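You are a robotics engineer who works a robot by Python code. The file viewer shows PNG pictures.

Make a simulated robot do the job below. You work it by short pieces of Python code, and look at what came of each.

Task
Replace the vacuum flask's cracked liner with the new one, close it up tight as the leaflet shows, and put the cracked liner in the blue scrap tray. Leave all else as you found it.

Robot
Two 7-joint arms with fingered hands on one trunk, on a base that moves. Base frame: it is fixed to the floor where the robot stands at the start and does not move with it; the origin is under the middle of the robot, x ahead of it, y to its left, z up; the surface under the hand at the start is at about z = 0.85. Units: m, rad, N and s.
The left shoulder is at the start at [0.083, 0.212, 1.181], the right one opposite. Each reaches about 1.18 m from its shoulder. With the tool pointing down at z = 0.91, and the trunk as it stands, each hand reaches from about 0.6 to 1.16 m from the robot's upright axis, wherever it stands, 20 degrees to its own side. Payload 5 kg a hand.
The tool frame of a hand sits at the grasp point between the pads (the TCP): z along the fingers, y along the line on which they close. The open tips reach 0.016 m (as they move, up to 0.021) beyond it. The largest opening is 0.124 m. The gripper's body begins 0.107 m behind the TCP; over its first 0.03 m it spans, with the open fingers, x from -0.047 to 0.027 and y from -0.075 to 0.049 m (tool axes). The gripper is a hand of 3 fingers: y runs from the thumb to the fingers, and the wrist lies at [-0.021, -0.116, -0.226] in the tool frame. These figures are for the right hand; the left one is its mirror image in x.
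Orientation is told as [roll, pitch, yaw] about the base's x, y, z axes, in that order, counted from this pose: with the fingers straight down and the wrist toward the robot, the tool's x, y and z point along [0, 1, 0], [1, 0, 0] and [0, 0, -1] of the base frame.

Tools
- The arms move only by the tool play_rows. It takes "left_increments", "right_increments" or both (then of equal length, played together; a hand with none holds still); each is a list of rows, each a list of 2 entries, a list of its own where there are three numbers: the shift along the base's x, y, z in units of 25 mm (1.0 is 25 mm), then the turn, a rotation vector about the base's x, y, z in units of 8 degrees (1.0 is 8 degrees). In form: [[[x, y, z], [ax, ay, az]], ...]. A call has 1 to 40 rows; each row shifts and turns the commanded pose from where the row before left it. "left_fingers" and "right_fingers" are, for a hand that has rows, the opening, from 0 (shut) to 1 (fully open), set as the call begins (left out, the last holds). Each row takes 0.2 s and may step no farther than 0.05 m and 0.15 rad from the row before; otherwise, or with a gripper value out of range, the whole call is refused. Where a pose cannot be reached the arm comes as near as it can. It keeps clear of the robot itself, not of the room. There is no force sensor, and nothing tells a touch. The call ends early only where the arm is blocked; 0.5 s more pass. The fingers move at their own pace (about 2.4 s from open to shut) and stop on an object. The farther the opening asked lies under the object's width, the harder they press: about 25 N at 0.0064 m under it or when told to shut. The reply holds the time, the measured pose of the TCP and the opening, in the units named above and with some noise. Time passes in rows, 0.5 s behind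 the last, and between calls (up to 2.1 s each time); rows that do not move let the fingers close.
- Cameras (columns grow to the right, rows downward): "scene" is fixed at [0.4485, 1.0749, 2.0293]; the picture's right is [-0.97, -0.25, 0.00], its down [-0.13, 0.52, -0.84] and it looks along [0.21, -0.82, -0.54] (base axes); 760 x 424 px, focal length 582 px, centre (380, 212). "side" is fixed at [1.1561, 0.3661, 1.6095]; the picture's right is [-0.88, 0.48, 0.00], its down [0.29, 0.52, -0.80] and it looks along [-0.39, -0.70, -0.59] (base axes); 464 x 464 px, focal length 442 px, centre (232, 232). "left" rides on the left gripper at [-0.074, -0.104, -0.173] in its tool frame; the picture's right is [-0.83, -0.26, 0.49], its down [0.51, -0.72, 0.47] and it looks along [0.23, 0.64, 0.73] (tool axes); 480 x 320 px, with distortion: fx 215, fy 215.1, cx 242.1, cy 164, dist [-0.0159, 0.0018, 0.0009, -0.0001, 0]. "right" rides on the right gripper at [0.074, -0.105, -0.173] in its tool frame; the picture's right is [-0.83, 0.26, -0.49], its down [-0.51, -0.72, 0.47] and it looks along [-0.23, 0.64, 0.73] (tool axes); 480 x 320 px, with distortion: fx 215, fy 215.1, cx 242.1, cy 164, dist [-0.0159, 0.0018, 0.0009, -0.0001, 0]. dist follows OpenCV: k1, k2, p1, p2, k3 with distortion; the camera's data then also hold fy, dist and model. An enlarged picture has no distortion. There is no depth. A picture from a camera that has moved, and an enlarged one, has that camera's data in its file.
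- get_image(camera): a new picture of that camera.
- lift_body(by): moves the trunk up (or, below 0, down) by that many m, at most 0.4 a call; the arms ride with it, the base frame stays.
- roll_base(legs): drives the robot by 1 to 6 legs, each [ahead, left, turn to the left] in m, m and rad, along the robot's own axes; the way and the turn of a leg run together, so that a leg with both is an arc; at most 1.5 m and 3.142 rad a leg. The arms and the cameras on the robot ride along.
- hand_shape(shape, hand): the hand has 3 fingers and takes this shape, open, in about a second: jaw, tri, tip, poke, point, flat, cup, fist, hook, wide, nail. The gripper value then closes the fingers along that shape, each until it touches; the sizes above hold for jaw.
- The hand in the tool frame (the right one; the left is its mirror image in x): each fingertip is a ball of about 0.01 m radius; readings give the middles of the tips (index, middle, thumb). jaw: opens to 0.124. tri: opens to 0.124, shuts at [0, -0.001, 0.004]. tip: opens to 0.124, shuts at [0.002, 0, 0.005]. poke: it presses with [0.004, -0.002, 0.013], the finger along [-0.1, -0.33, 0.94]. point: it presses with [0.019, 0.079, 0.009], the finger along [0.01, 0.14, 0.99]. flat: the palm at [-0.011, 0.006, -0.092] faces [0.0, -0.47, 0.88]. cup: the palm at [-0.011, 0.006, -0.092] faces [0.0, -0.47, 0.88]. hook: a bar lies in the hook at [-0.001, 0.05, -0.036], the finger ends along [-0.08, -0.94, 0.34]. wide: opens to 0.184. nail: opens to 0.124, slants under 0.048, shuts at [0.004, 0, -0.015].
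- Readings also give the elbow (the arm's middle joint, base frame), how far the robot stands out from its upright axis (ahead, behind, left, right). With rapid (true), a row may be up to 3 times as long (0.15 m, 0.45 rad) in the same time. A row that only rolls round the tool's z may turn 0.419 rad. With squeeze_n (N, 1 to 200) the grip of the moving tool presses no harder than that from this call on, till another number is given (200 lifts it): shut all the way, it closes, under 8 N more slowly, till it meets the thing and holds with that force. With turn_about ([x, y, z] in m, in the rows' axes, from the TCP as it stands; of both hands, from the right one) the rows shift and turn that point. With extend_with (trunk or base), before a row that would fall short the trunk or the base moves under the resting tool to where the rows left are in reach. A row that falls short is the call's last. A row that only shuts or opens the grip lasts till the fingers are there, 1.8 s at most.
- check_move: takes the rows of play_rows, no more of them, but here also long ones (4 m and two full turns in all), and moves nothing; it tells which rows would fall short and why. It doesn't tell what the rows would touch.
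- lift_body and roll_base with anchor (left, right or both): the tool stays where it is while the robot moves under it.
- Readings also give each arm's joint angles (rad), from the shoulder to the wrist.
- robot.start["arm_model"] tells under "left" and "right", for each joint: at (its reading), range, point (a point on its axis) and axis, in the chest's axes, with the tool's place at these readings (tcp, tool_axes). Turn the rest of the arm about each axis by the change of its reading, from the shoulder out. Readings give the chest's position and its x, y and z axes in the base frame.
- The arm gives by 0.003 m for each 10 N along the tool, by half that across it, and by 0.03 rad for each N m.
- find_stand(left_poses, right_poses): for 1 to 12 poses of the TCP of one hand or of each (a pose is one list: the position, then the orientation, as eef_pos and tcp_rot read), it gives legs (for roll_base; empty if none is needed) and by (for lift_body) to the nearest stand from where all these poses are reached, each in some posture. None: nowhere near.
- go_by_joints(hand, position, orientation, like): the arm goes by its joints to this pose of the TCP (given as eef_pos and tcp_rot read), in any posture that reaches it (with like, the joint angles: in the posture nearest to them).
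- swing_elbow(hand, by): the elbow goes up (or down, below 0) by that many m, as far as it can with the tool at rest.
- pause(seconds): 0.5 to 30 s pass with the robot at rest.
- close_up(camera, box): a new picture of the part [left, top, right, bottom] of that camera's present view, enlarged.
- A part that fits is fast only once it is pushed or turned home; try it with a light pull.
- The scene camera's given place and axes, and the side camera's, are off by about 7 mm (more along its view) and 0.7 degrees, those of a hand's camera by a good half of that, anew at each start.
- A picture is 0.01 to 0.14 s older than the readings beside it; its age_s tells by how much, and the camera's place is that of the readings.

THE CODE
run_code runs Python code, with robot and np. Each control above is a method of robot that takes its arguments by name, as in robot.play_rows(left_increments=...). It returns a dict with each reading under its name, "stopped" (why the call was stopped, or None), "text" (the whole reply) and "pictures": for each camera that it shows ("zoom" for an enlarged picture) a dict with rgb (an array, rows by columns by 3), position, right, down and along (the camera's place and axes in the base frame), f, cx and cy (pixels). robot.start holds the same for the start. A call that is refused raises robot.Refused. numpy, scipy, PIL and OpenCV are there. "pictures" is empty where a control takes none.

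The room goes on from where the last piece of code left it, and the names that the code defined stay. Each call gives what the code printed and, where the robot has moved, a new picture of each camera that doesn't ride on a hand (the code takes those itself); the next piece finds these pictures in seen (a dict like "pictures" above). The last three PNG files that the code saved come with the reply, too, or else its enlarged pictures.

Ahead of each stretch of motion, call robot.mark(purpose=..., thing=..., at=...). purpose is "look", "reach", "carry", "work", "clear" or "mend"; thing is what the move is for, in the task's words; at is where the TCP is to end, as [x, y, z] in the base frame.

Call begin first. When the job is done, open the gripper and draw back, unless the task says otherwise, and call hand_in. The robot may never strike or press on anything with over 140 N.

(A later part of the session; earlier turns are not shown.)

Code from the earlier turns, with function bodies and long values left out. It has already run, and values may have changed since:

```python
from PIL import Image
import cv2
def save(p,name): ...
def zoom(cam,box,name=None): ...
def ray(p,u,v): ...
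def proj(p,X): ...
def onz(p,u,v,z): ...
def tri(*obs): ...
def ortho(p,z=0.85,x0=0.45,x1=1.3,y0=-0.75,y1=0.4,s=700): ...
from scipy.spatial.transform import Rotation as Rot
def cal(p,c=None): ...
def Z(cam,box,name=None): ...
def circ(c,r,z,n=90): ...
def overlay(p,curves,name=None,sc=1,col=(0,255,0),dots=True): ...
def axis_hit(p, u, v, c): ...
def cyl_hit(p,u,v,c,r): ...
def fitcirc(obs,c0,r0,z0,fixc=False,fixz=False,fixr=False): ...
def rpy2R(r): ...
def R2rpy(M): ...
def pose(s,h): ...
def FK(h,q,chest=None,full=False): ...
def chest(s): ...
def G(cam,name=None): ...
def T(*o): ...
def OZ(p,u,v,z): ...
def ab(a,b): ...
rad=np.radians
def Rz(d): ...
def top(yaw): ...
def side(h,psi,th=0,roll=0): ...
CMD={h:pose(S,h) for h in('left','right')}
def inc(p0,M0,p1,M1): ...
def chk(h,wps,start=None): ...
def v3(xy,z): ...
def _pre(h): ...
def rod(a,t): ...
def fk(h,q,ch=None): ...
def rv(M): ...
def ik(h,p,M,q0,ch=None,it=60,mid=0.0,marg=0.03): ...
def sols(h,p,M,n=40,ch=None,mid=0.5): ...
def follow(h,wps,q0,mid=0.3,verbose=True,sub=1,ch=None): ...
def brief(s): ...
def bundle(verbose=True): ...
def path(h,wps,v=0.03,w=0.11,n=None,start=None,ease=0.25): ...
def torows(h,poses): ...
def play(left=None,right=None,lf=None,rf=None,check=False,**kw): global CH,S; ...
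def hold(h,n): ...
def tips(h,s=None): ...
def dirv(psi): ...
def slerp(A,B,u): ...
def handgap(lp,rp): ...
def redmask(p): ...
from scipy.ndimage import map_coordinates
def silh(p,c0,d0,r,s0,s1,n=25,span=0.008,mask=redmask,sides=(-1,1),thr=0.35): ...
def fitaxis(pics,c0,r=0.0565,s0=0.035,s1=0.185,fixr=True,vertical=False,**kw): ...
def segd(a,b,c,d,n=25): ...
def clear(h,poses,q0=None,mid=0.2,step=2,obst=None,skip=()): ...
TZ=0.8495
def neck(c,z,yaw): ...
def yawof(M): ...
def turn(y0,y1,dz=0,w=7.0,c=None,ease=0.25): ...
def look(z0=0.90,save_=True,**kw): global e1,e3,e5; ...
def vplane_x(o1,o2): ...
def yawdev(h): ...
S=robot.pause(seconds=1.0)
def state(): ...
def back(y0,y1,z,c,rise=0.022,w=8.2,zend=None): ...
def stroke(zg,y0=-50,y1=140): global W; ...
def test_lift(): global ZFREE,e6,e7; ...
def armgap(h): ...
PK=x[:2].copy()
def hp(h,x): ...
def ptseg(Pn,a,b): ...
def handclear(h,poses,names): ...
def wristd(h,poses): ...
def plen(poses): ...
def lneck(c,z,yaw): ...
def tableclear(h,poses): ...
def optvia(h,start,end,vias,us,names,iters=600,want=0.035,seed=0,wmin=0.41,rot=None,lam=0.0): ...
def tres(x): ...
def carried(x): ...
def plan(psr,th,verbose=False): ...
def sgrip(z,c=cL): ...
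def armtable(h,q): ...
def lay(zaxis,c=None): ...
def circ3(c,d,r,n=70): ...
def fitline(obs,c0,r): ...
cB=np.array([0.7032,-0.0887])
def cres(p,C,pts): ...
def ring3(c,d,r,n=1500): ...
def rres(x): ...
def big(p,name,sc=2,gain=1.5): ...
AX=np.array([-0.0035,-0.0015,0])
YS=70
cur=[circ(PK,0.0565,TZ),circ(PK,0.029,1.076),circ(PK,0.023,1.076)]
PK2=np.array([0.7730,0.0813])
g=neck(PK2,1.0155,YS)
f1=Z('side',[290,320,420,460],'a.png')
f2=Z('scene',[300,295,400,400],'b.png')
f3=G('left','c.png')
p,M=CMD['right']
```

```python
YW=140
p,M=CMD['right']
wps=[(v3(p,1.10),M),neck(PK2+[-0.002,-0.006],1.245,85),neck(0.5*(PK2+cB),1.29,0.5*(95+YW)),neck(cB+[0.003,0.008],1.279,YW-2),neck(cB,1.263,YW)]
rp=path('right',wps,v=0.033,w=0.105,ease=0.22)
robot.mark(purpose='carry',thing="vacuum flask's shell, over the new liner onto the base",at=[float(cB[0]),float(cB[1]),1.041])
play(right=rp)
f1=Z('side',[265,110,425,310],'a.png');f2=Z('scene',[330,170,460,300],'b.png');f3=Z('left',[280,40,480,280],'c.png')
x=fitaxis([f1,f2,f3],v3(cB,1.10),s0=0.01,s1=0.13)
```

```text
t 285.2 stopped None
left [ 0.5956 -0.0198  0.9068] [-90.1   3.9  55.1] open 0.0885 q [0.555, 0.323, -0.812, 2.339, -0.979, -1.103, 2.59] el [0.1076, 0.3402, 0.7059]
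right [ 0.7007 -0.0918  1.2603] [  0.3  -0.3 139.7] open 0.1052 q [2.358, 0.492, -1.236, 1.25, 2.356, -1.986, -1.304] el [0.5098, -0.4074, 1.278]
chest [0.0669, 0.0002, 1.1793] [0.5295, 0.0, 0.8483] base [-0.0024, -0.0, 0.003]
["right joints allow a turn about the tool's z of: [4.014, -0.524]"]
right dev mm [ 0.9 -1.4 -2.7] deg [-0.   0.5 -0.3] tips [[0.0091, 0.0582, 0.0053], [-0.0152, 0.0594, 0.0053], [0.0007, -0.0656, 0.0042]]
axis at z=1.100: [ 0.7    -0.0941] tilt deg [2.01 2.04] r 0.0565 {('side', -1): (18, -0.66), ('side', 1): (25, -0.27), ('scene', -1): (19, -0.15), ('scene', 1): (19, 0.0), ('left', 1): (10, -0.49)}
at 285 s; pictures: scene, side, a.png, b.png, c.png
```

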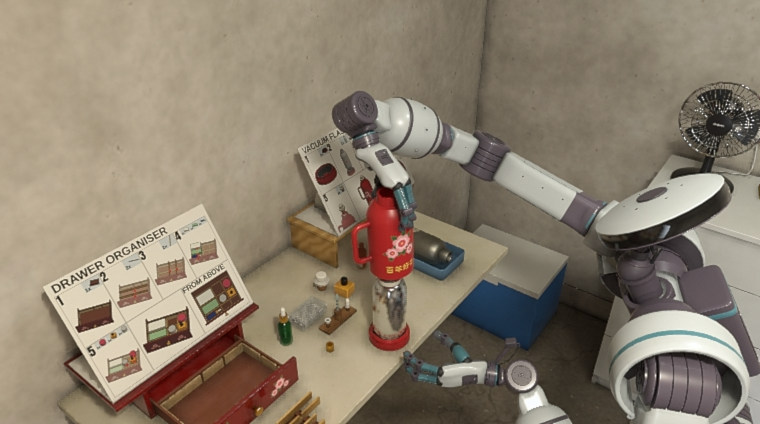

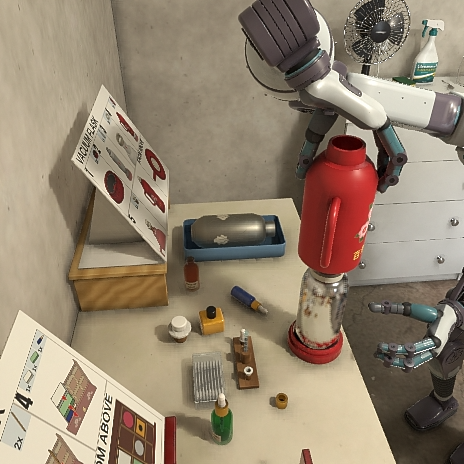

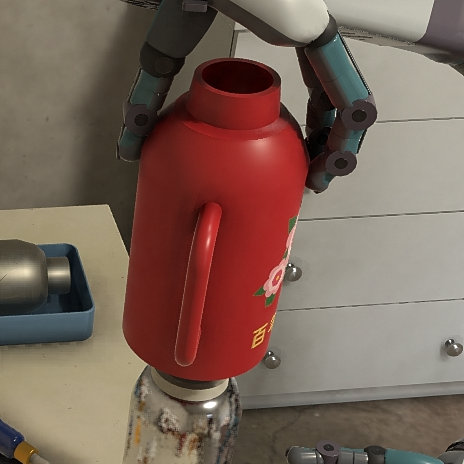

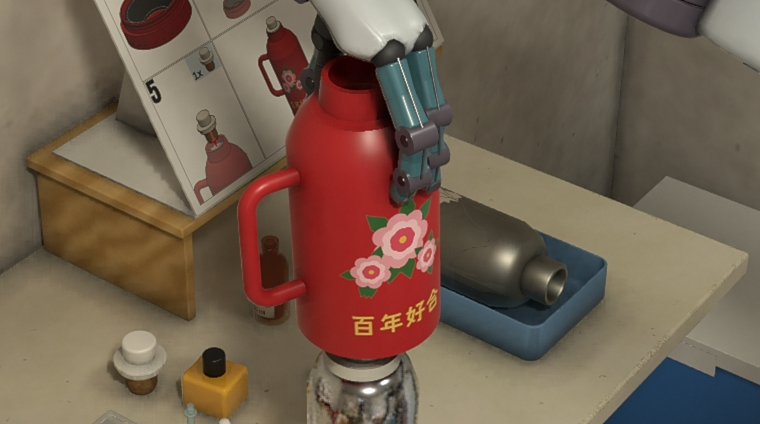

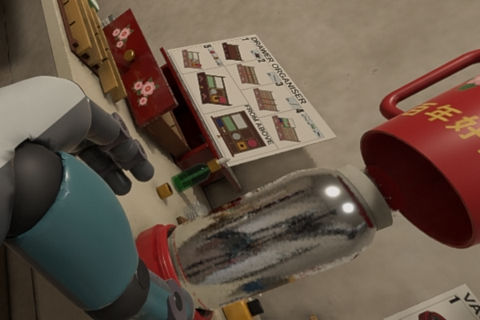

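```python
f1=Z('side',[280,130,410,290],'a.png');f2=Z('scene',[345,180,440,290]);f3=G('left','b.png');f4=Z('right',[90,90,330,320],'c.png')
for pics in ([f1,f2],[f1,f2,f3],[f1,f2,f3,f4]):
    x=fitaxis(pics,v3(cB,1.10),s0=0.005,s1=0.15)
d=np.array([x[2],x[3],1]);d/=np.linalg.norm(d)
def circ3(c,d,r,n=90):
    a=np.cross(d,[1,0,0]);a/=np.linalg.norm(a);b=np.cross(d,a);t=np.linspace(0,2*np.pi,n)
    return c+r*(np.outer(np.cos(t),a)+np.outer(np.sin(t),b))
c0=v3(x[:2],1.10);zb=-0.0025
cur=[circ3(c0+zb*d,d,0.0565),circ3(c0+(zb+0.2225)*d,d,0.029),circ(cB,0.0575,TZ),circ(cB,0.0575,TZ+0.021),circ(cB,0.0313,1.0685)]
overlay(f1,cur,'a.png',sc=2);overlay(f3,cur,'b.png',sc=3);overlay(f4,cur,'c.png',sc=2)
```

```text
axis at z=1.100: [ 0.7001 -0.0938] tilt deg [1.88 2.02] r 0.0565 {('side', -1): (20, -0.15), ('side', 1): (25, -0.08), ('scene', -1): (16, -0.05), ('scene', 1): (19, 0.01)}
axis at z=1.100: [ 0.7    -0.0942] tilt deg [1.91 2.2 ] r 0.0565 {('side', -1): (19, 0.04), ('side', 1): (25, -0.13), ('scene', -1): (16, -0.12), ('scene', 1): (19, 0.07), ('left', 1): (10, -0.43)}
axis at z=1.100: [ 0.7    -0.0942] tilt deg [1.91 2.2 ] r 0.0565 {('side', -1): (19, 0.04), ('side', 1): (25, -0.13), ('scene', -1): (16, -0.12), ('scene', 1): (19, 0.07), ('left', 1): (10, -0.43)}
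at 285 s; pictures: a.png, b.png, c.png
```

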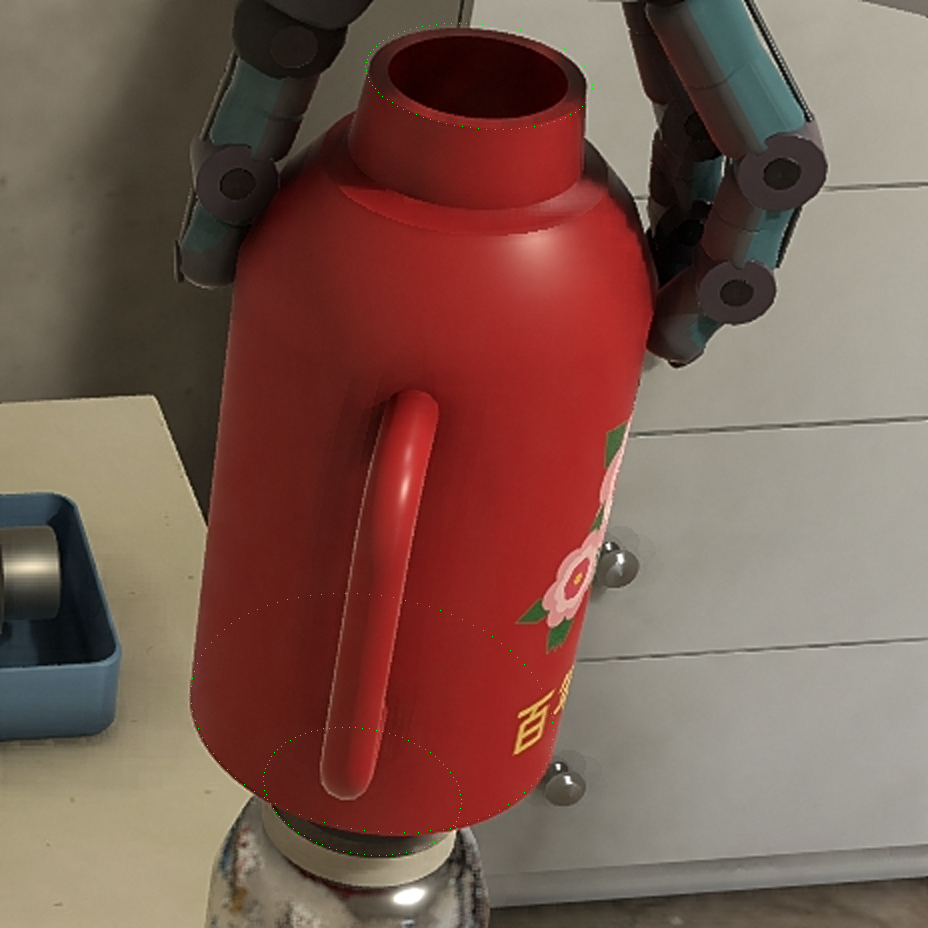

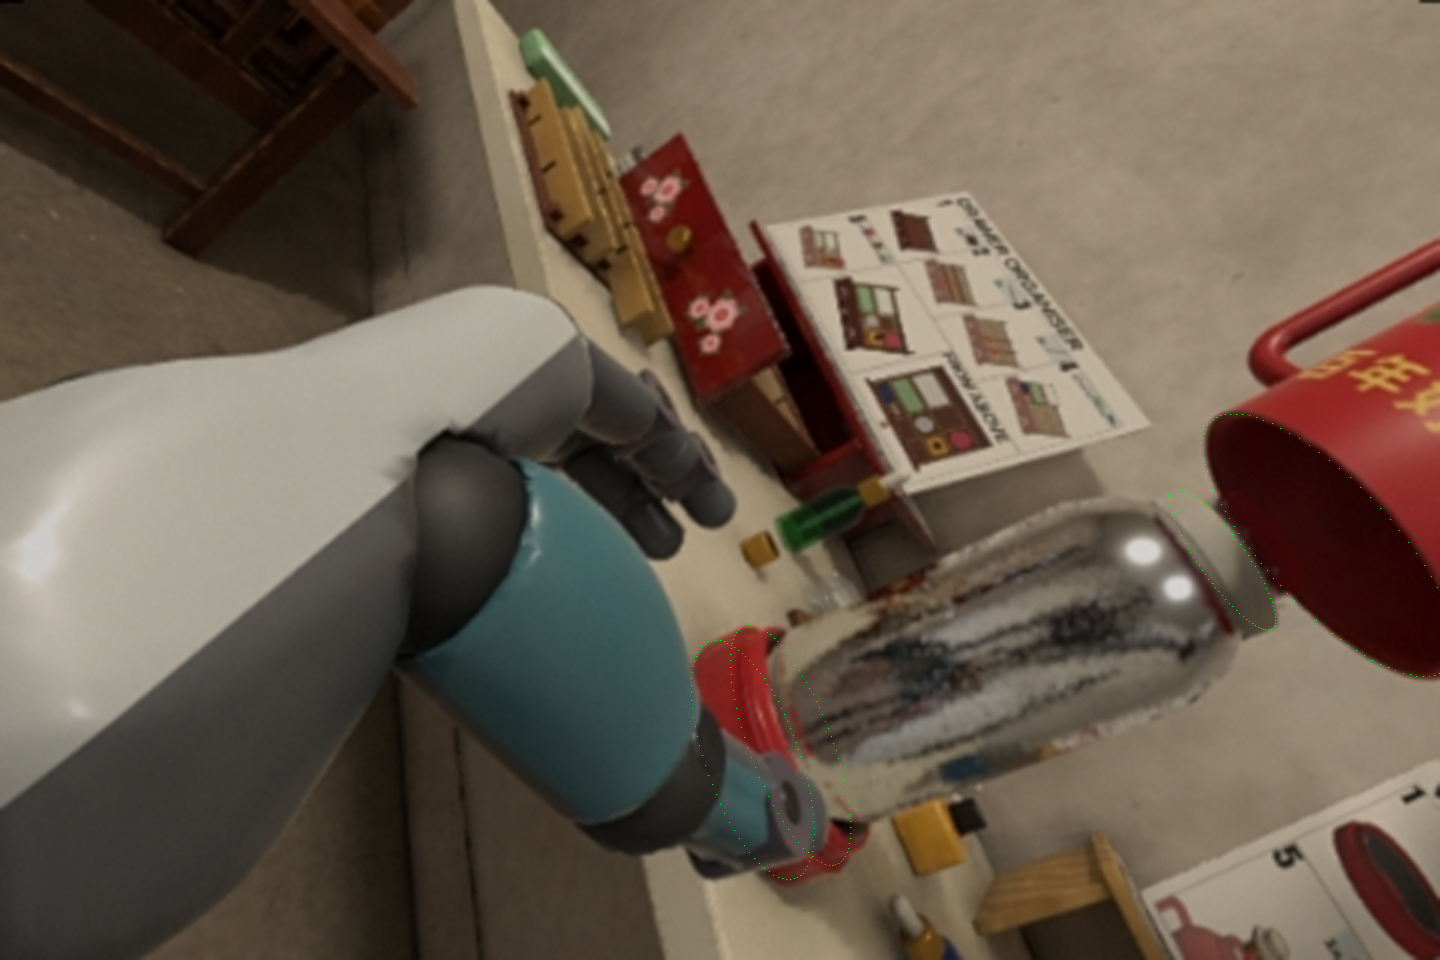

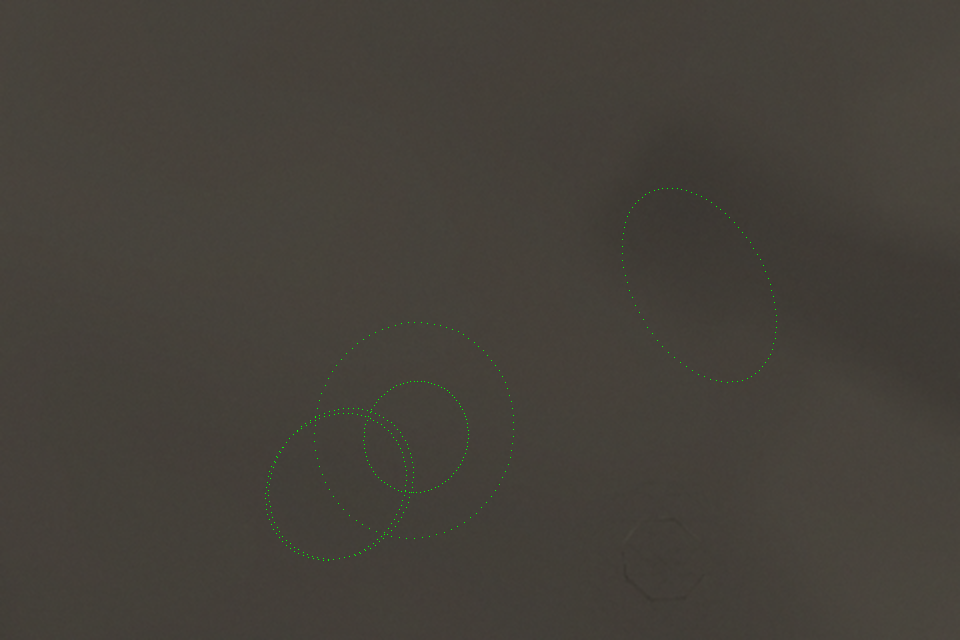

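```python
def align(c0,d,target,zb_now,gain=1.0):
    """command that takes the shell's axis (c0,d) to the vertical through target (xy, z of the bottom)"""
    p,M=CMD['right'];b=c0+d*(zb_now-c0[2])/d[2]
    w=np.cross(d,[0,0,1.]);Rr=Rot.from_rotvec(w*gain).as_matrix()
    return (np.asarray(target)+Rr@(p-b),Rr@M)
ZB=1.0975
LT=np.array([0.7034,-0.0882])
w1=align(c0,d,v3(LT,1.075),ZB);w2=align(c0,d,v3(LT,1.035),ZB)
rp=path('right',[w1,w2],n=9,ease=0.3)
play(right=rp)
f1=Z('side',[275,160,405,320],'a.png');f2=Z('scene',[345,200,440,310],'b.png');f3=G('left','c.png')
x=fitaxis([f1,f2,f3],v3(cB,1.035),s0=0.005,s1=0.15)
```

```text
t 287.2 stopped None
left [ 0.5954 -0.0198  0.9069] [-90.1   3.9  55.1] open 0.0885 q [0.555, 0.325, -0.813, 2.339, -0.979, -1.103, 2.59] el [0.1076, 0.3402, 0.7059]
right [ 0.6972 -0.0908  1.1978] [ -2.9  -0.1 139.6] open 0.1052 q [2.278, 0.564, -1.246, 1.384, 2.309, -1.871, -1.351] el [0.4983, -0.4403, 1.2419]
chest [0.0666, 0.0002, 1.1793] [0.5293, 0.0, 0.8484] base [-0.0024, -0.0, 0.003]
["right joints allow a turn about the tool's z of: [4.538, -1.396]"]
right dev mm [-0.5 -0.1 -2.6] deg [ 0.   0.1 -0.4] tips [[0.0091, 0.0582, 0.0053], [-0.0152, 0.0594, 0.0053], [0.0005, -0.0659, 0.0037]]
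axis at z=1.035: [ 0.7032 -0.0892] tilt deg [-0.26  0.01] r 0.0565 {('side', -1): (20, -0.17), ('side', 1): (25, -0.32), ('scene', -1): (19, -0.47), ('scene', 1): (19, 0.11), ('left', -1): (11, 0.16), ('left', 1): (13, -0.27)}
at 287 s; pictures: scene, side, a.png, b.png, c.png
```

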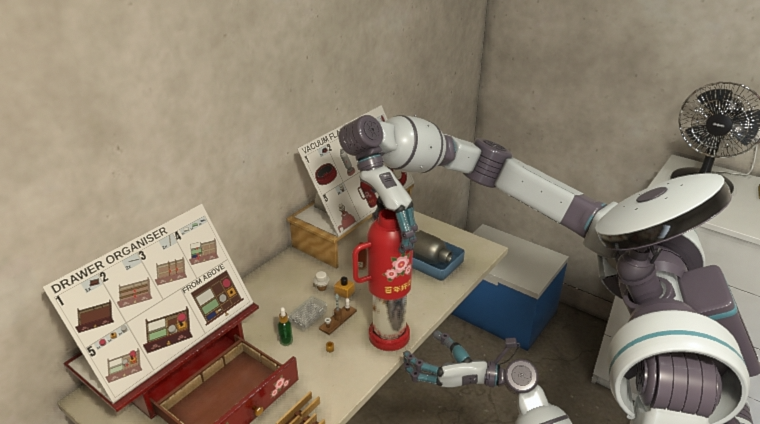

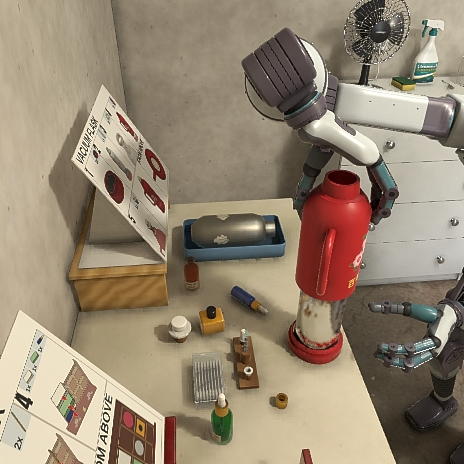

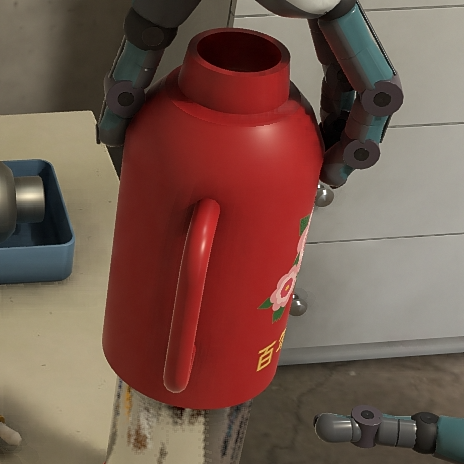

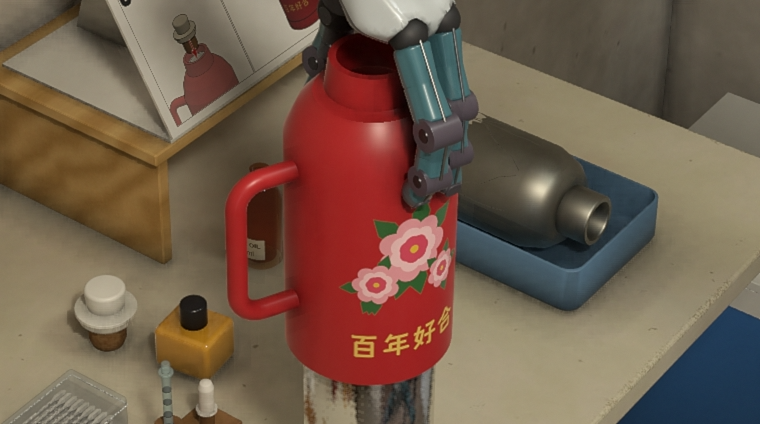

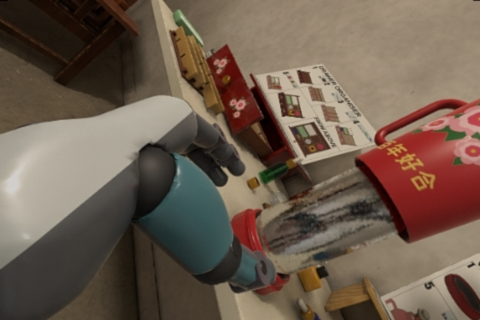

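```python
d=np.array([x[2],x[3],1]);d/=np.linalg.norm(d);c0=v3(x[:2],1.035)
w1=align(c0,d,v3(LT,1.0),1.035,0.6);w2=align(c0,d,v3(cB,0.897),1.035,0.6)
rp=path('right',[w1,w2],v=0.02,ease=0.3)
play(right=rp)
f1=Z('side',[270,220,400,380],'a.png');f2=Z('scene',[345,250,440,360],'b.png');f3=Z('left',[200,110,480,310],'c.png')
x=fitaxis([f1,f2,f3],v3(cB,0.897),s0=0.008,s1=0.15)
```

```text
t 289.5 stopped None
left [ 0.5956 -0.02    0.9072] [-90.1   3.9  55.1] open 0.0885 q [0.555, 0.323, -0.812, 2.339, -0.979, -1.103, 2.588] el [0.1076, 0.3402, 0.7059]
right [ 0.6974 -0.0904  1.059 ] [ -2.9  -0.1 139.6] open 0.1052 q [2.101, 0.621, -1.279, 1.508, 2.189, -1.742, -1.426] el [0.4936, -0.4642, 1.1659]
chest [0.0668, -0.0001, 1.1793] [0.5295, -0.0002, 0.8483] base [-0.0024, -0.0, 0.003]
["right joints allow a turn about the tool's z of: [4.712, -1.571]"]
right dev mm [-0.8 -0.2 -3.4] deg [ 0.  -0.  -0.4] tips [[0.0091, 0.0582, 0.0053], [-0.0152, 0.0594, 0.0053], [0.001, -0.0675, 0.0034]]
axis at z=0.897: [ 0.7056 -0.0881] tilt deg [-0.93 -0.41] r 0.0565 {('side', -1): (16, 0.05), ('side', 1): (25, -0.55), ('scene', -1): (15, -0.79), ('scene', 1): (18, 0.32), ('left', 1): (16, 0.01), ('left', -1): (21, 1.06)}
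at 290 s; pictures: scene, side, a.png, b.png, c.png
```

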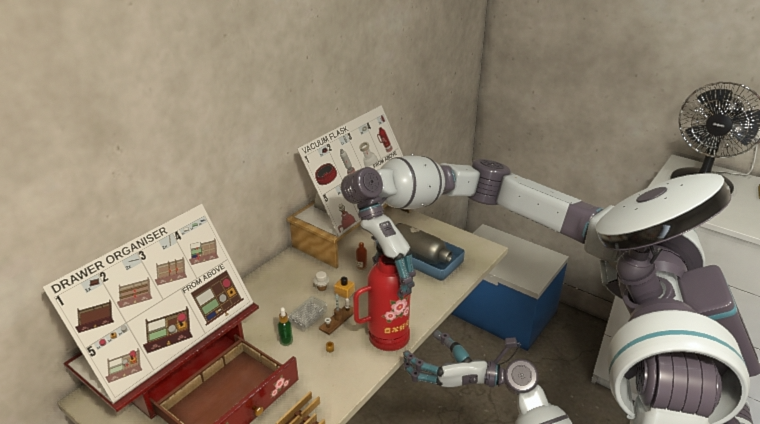

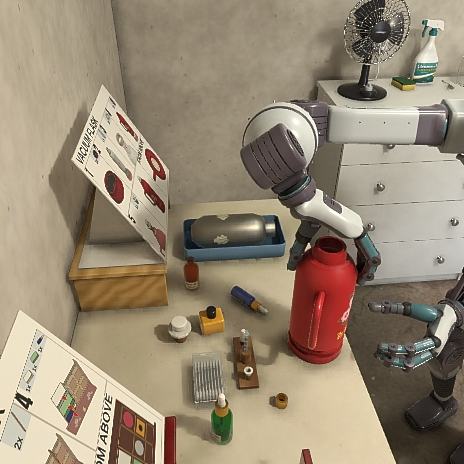

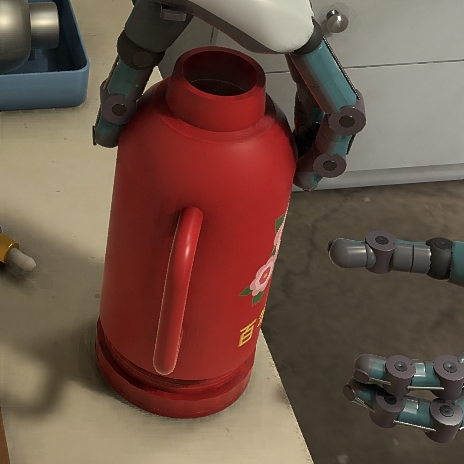

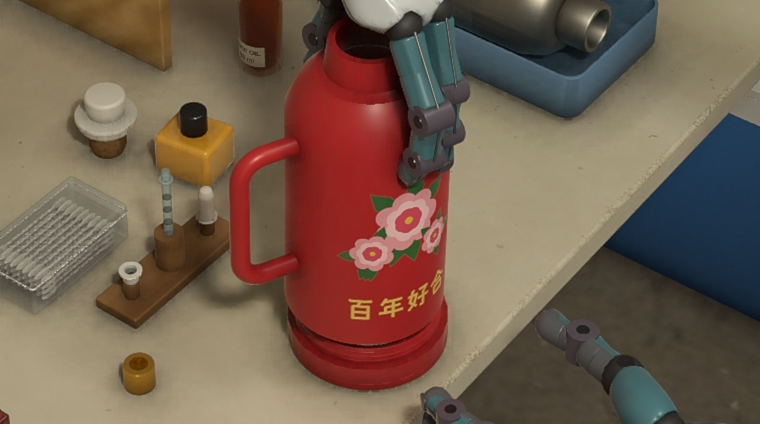

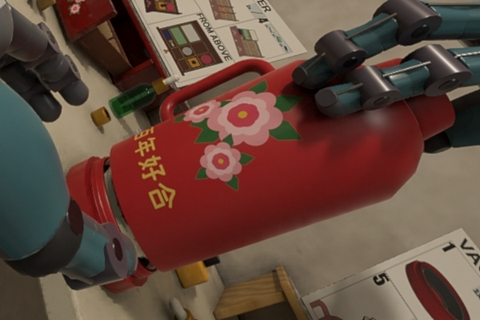

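```python
g1=Z('side',[283,305,353,375]);g2=Z('scene',[360,315,420,355]);g3=Z('left',[220,190,330,300])
d=np.array([x[2],x[3],1]);d/=np.linalg.norm(d);c0=v3(x[:2],0.897)
cur=[circ3(c0-0.001*d,d,0.0565),circ(cB,0.0575,TZ),circ(cB,0.0575,TZ+0.021)]
def ov(p,cur,name,sc=2,gain=1.5):
    q=dict(p);q['rgb']=np.clip(np.asarray(p['rgb']).astype(float)*gain,0,255)
    overlay(q,cur,name,sc=sc)
ov(g1,cur,'a.png');ov(g2,cur,'b.png',sc=1);ov(g3,cur,'c.png')
for pics in ([f1,f2],[f1,f3],[f2,f3]):
    fitaxis(pics,v3(cB,0.897),s0=0.008,s1=0.15)
```

```text
axis at z=0.897: [ 0.7056 -0.0869] tilt deg [-0.66 -0.43] r 0.0565 {('side', -1): (17, -0.47), ('side', 1): (25, -0.11), ('scene', -1): (15, -0.46), ('scene', 1): (18, -0.12)}
axis at z=0.897: [ 0.703  -0.0897] tilt deg [-0.04  0.23] r 0.0565 {('side', -1): (18, -0.15), ('side', 1): (25, -0.02), ('left', 1): (17, 0.44), ('left', -1): (21, 0.05)}
axis at z=0.897: [ 0.7069 -0.0917] tilt deg [-1.09  0.85] r 0.0565 {('scene', -1): (14, -0.16), ('scene', 1): (18, -0.11), ('left', 1): (16, 1.09), ('left', -1): (21, 0.12)}
at 290 s; pictures: a.png, b.png, c.png
```

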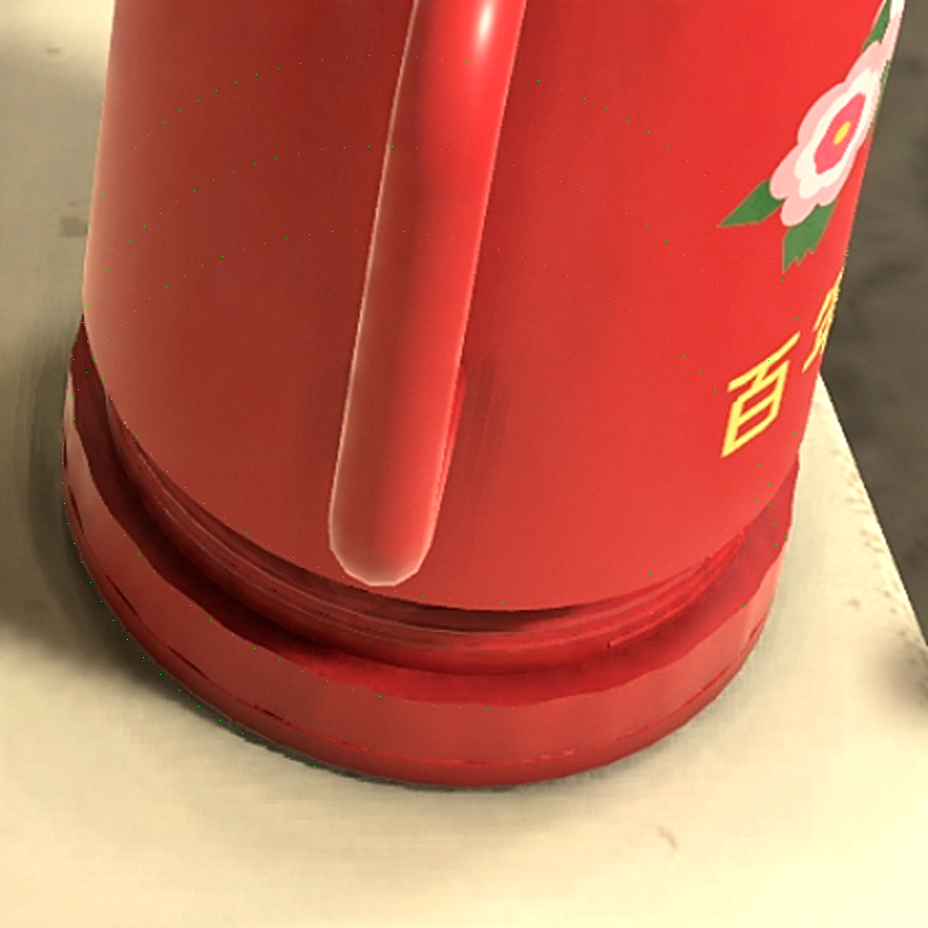

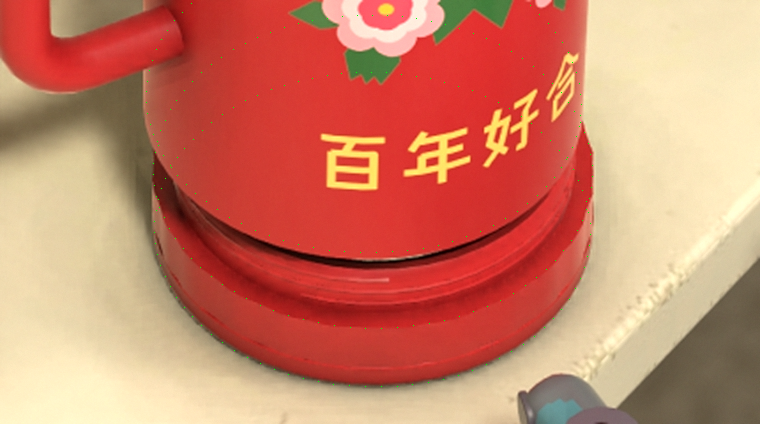

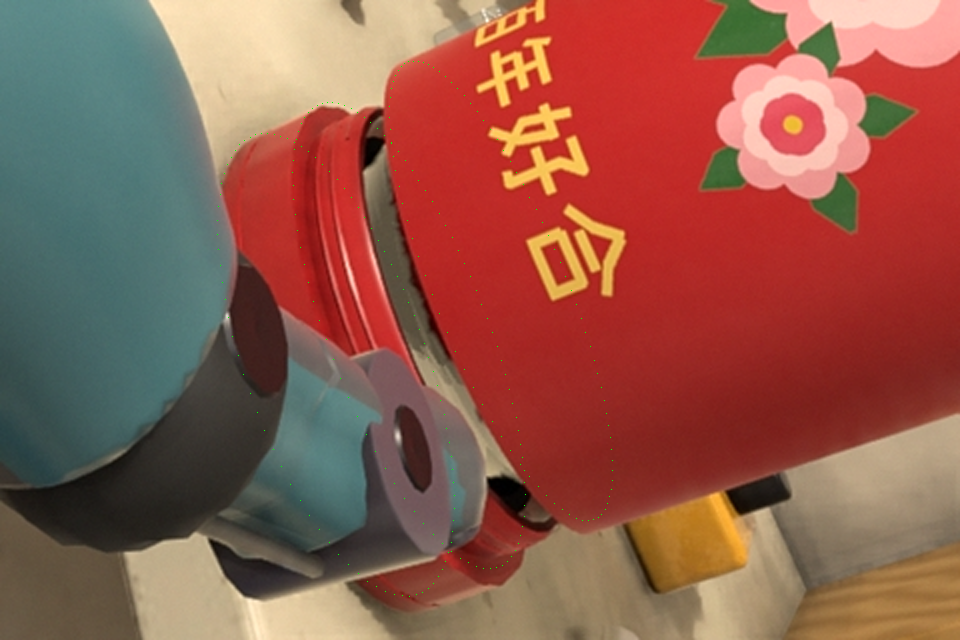

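```python
d=np.array([rad(-0.7),rad(-0.35),1]);d/=np.linalg.norm(d);c0=np.array([0.7054,-0.0877,0.896])
w1=align(c0,d,v3(cB,0.890),0.896);w2=align(c0,d,v3(cB,0.878),0.896)
rp=path('right',[w1,w2],n=7,ease=0.3)
play(right=rp)
W=cB.copy()
def seam(z=None,ex=[]):
    global g1,g2,g3
    g1=Z('side',[283,305,353,375]);g2=Z('scene',[360,315,420,355]);g3=Z('left',[220,190,330,300])
    cur=[circ(W,0.0575,TZ),circ(W,0.0575,TZ+0.021)]+([circ(W,0.0565,z)] if z else [])+ex
    ov(g1,cur,'a.png',sc=1);ov(g2,cur,'b.png',sc=1);ov(g3,cur,'c.png')
x=look(0.88,save_=False)
seam(0.879)
```

```text
t 291.0 stopped None
left [ 0.5955 -0.0199  0.9068] [-90.1   3.9  55.1] open 0.0885 q [0.552, 0.325, -0.812, 2.335, -0.981, -1.1, 2.595] el [0.1071, 0.3425, 0.7091]
right [ 0.6987 -0.0897  1.043 ] [ -2.2  -0.3 139.7] open 0.1052 q [2.084, 0.621, -1.295, 1.508, 2.18, -1.733, -1.436] el [0.4934, -0.4621, 1.162]
chest [0.0673, -0.0006, 1.1807] [0.5277, -0.0001, 0.8494] base [-0.0024, -0.0, 0.003]
["right joints allow a turn about the tool's z of: [4.712, -1.571]"]
right dev mm [ 0.7  0.5 -1.5] deg [ 0.  -0.2 -0.3] tips [[0.0091, 0.0582, 0.0053], [-0.0152, 0.0594, 0.0053], [0.0005, -0.0675, 0.0044]]
axis at z=0.880: [ 0.7036 -0.0898] tilt deg [-0.16  0.31] r 0.0565 {('side', -1): (19, 0.1), ('side', 1): (25, -0.49), ('scene', -1): (12, -1.01), ('scene', 1): (21, 0.17), ('left', 1): (15, 0.01), ('left', -1): (22, 0.65)}
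at 291 s; pictures: scene, side, a.png, b.png, c.png
```

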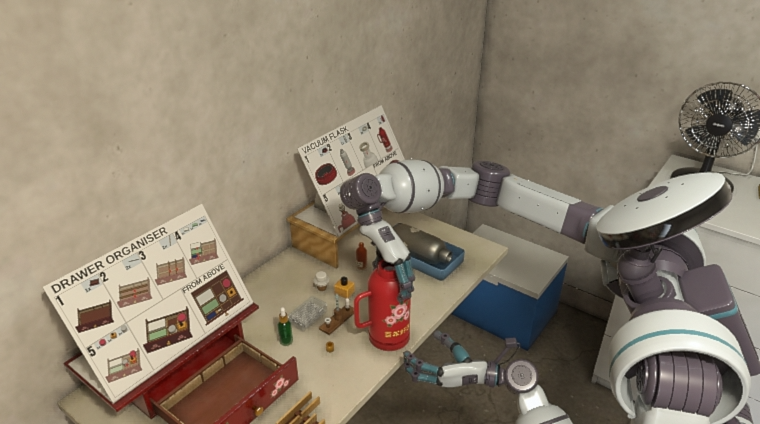

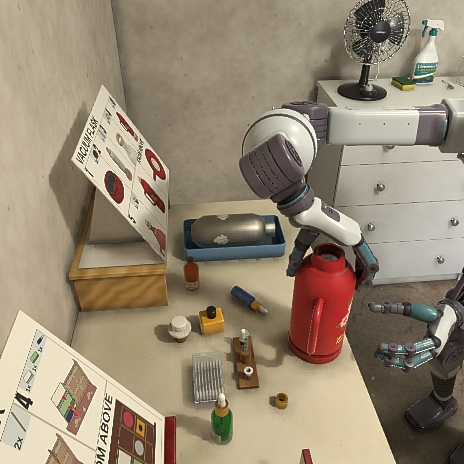

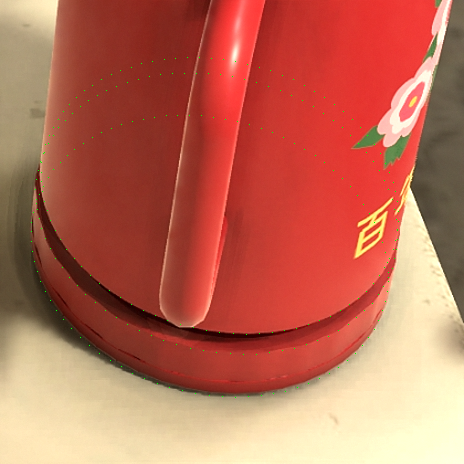

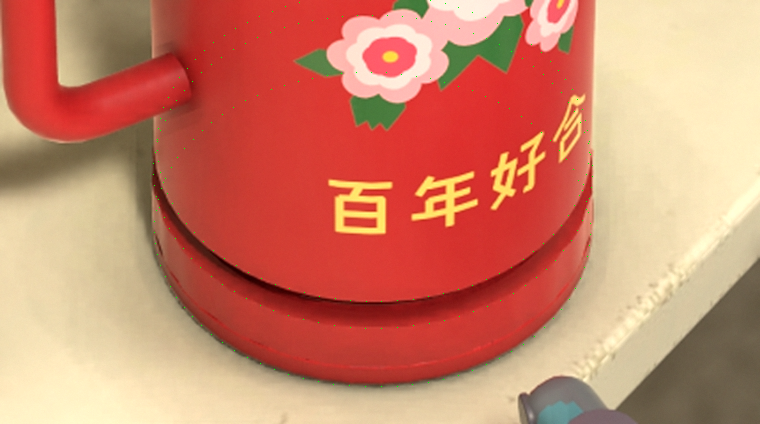

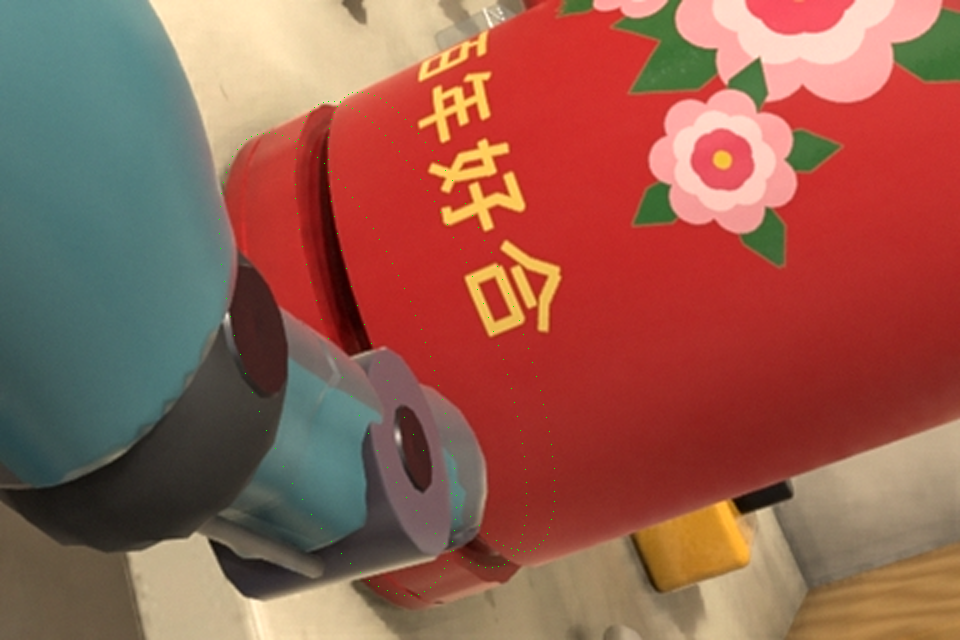

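```python
def spin(deg,dz=0,w=7.5,c=None,ease=0.15,pre=0.0):
    p,M=CMD['right'];c=v3(W if c is None else c,p[2])
    N=max(3,int(np.ceil(abs(deg)/w/(1-ease))));t=(np.arange(N)+0.5)/N;vel=np.minimum(1,np.minimum(t,1-t)/ease);u=np.cumsum(vel)/vel.sum()
    return [(c+Rz(deg*x)@(p-c)+[0,0,dz*x+pre*min(1,(i+1)/2)],Rz(deg*x)@M) for i,x in enumerate(u)]
W=np.array([0.7031,-0.0892])
rp=spin(-192,dz=-0.0022)
t=play(right=rp,check=True)
if 'every row is in reach' in t:
    robot.mark(purpose='work',thing="vacuum flask's shell, screw it onto the base",at=[float(v) for v in rp[-1][0]])
    play(right=rp,left=hold('left',1),lf=0.76);state()
    x=look(0.88,save_=False)
    seam(0.879)
```

```text
31 rows: every row is in reach
right fingertips at the last pose, as now bent (base frame): [[0.751, -0.13, 1.034], [0.733, -0.145, 1.035], [0.668, -0.036, 1.035]]
t 297.7 stopped None
left [ 0.5956 -0.0178  0.9072] [-90.1   3.9  55.1] open 0.141 q [0.555, 0.325, -0.813, 2.34, -0.979, -1.105, 2.59] el [0.1074, 0.335, 0.7072]
right [ 0.7083 -0.0896  1.0414] [ -1.6  -0.3 -52.1] open 0.1045 q [2.525, 0.527, -1.827, 1.922, 1.377, -1.834, 2.197] el [0.4869, -0.4238, 1.3266]
chest [0.067, 0.0006, 1.1785] [0.5293, 0.0, 0.8484] base [-0.0024, -0.0, 0.003]
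["left joints allow a turn about the tool's z of: [4.712, -2.094]", "right joints allow a turn about the tool's z of: [1.396, -4.887]"]
left dev mm [0.2 1.5 0.2] deg [-0.1 -0.1  0.1] tips [[-0.0091, 0.0795, -0.0012], [0.0159, 0.0804, 0.0002], [-0.0006, -0.0801, -0.0027]]
right dev mm [ 0.1 -0.3 -0.9] deg [ 0.3 -0.4 -0.1] tips [[0.0091, 0.0594, 0.0049], [-0.0158, 0.0601, 0.0049], [-0.001, -0.0648, 0.0039]]
dev 0.13 -0.07 L [[-0.0091, 0.0795, -0.0012], [0.0159, 0.0804, 0.0002], [-0.0006, -0.0801, -0.0027]] R [[0.0091, 0.0594, 0.0049], [-0.0158, 0.0601, 0.0049], [-0.001, -0.0648, 0.0039]]
axis at z=0.880: [ 0.7024 -0.0906] tilt deg [ 0.04 -0.04] r 0.0565 {('side', -1): (22, 0.01), ('side', 1): (21, -0.16), ('scene', -1): (20, -0.58), ('scene', 1): (25, -0.13), ('left', 1): (22, 0.11), ('left', -1): (17, 0.85)}
at 298 s; pictures: scene, side, a.png, b.png, c.png
```

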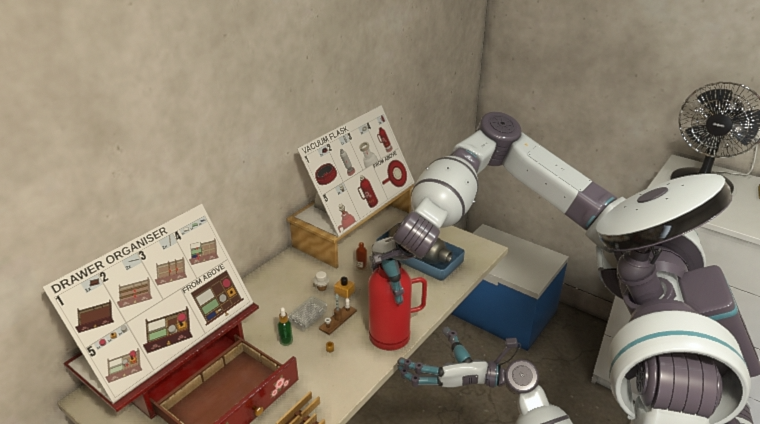

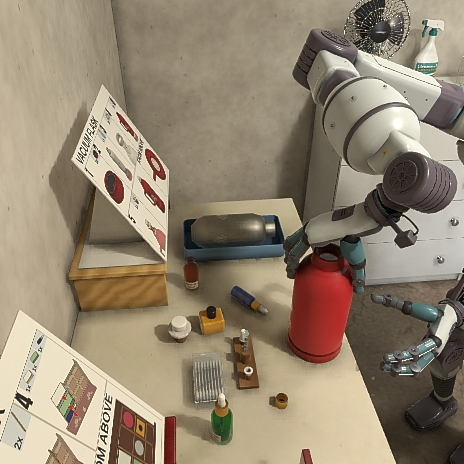

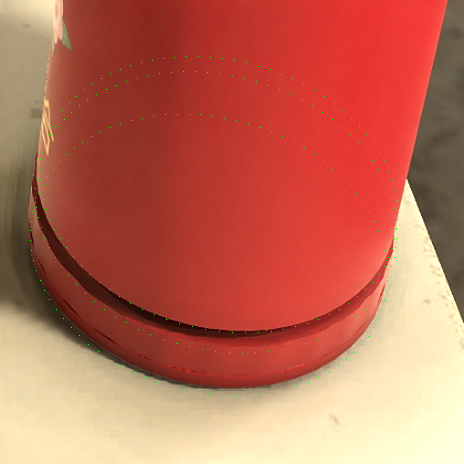

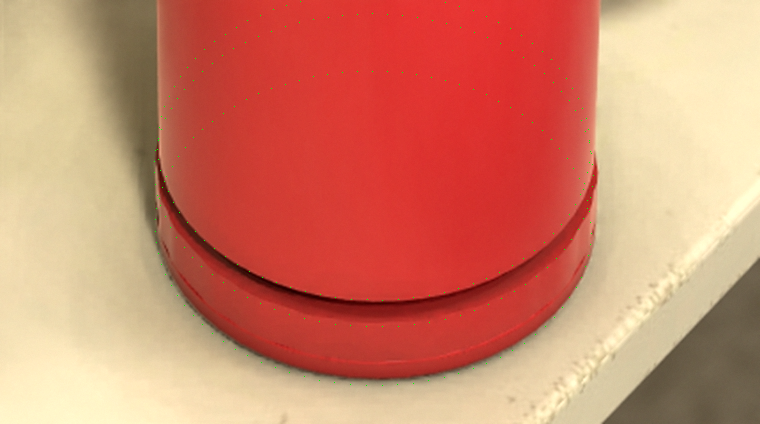

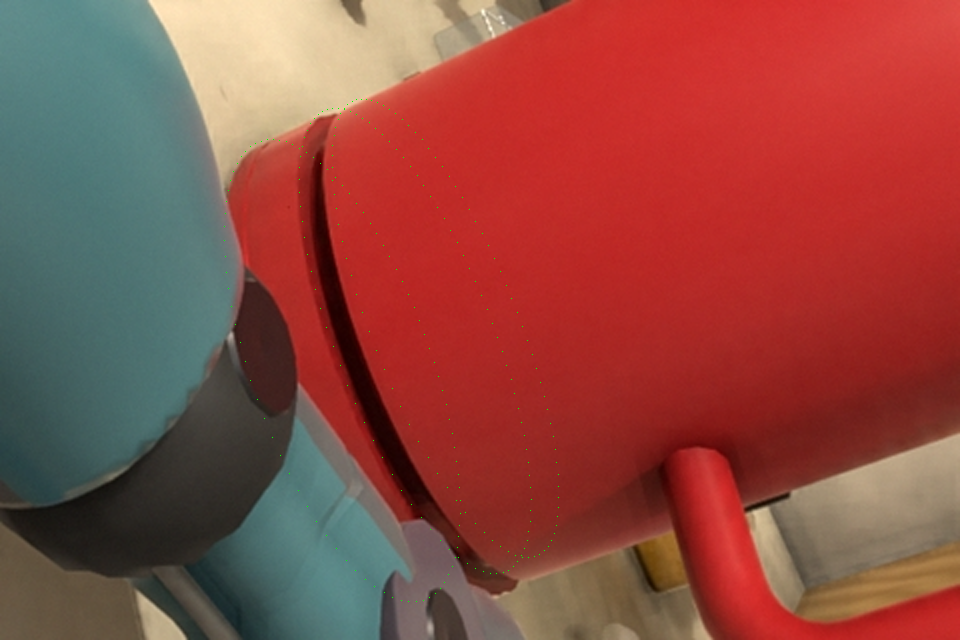

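```python
def gapview(p,c,z0,az=(120,200),name=None,r=0.0568):
    q=cal(p);A=np.radians(np.linspace(*az,160));zs=z0+np.linspace(0.02,-0.012,161)
    X=np.array([[c[0]+r*np.cos(a),c[1]+r*np.sin(a),z] for z in zs for a in A]);uv=proj(q,X)
    im=np.stack([map_coordinates(np.asarray(p['rgb'])[...,k].astype(float),[uv[:,1],uv[:,0]],order=1) for k in range(3)],1).reshape(len(zs),len(A),3)
    im=np.clip(cv2.resize(im,None,fx=3,fy=3,interpolation=cv2.INTER_CUBIC)*1.7,0,255).astype(np.uint8)
    for k in range(0,33,2): cv2.line(im,(0,int(k*15)),(12 if k%10 else 30,int(k*15)),(255,255,255),1)
    if name: Image.fromarray(im).save(name)
    return im
GV=[gapview(g3,x[:2],0.871)]
W=x[:2].copy()
def sstroke(zg,y0,deg):
    global W,x
    p,M=CMD['right']
    robot.mark(purpose='reach',thing="vacuum flask's shell, for the next stroke",at=[float(W[0]),float(W[1]),zg])
    play(right=[(p+[0,0,0.0015],M)],rf=0.75)
    play(right=hold('right',1))
    x=look(0.88,save_=False,vertical=True);W=x[:2].copy()
    play(right=back(yawof(M),y0,zg,W))
    play(right=hold('right',1),rf=0.0);state()
    z_before=pose(S,'right')[0][2]
    robot.mark(purpose='work',thing="vacuum flask's shell, screw it onto the base",at=[float(W[0]),float(W[1]),zg])
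    play(right=spin(deg,dz=0.004*deg/360,pre=-0.002));state()
    print('descent',pose(S,'right')[0][2]-z_before)
    x=look(0.88,save_=False);W=x[:2].copy()
print(chk('right',[neck(W,1.06,0),neck(W,1.06,70),neck(W,1.043,145)]))
Image.fromarray(GV[0]).save('a.png')
```

```text
every row is in reach
right fingertips at the last pose, as now bent (base frame): [[0.646, -0.066, 1.035], [0.659, -0.045, 1.035], [0.752, -0.13, 1.036]]
at 298 s; pictures: scene, side, a.png
```

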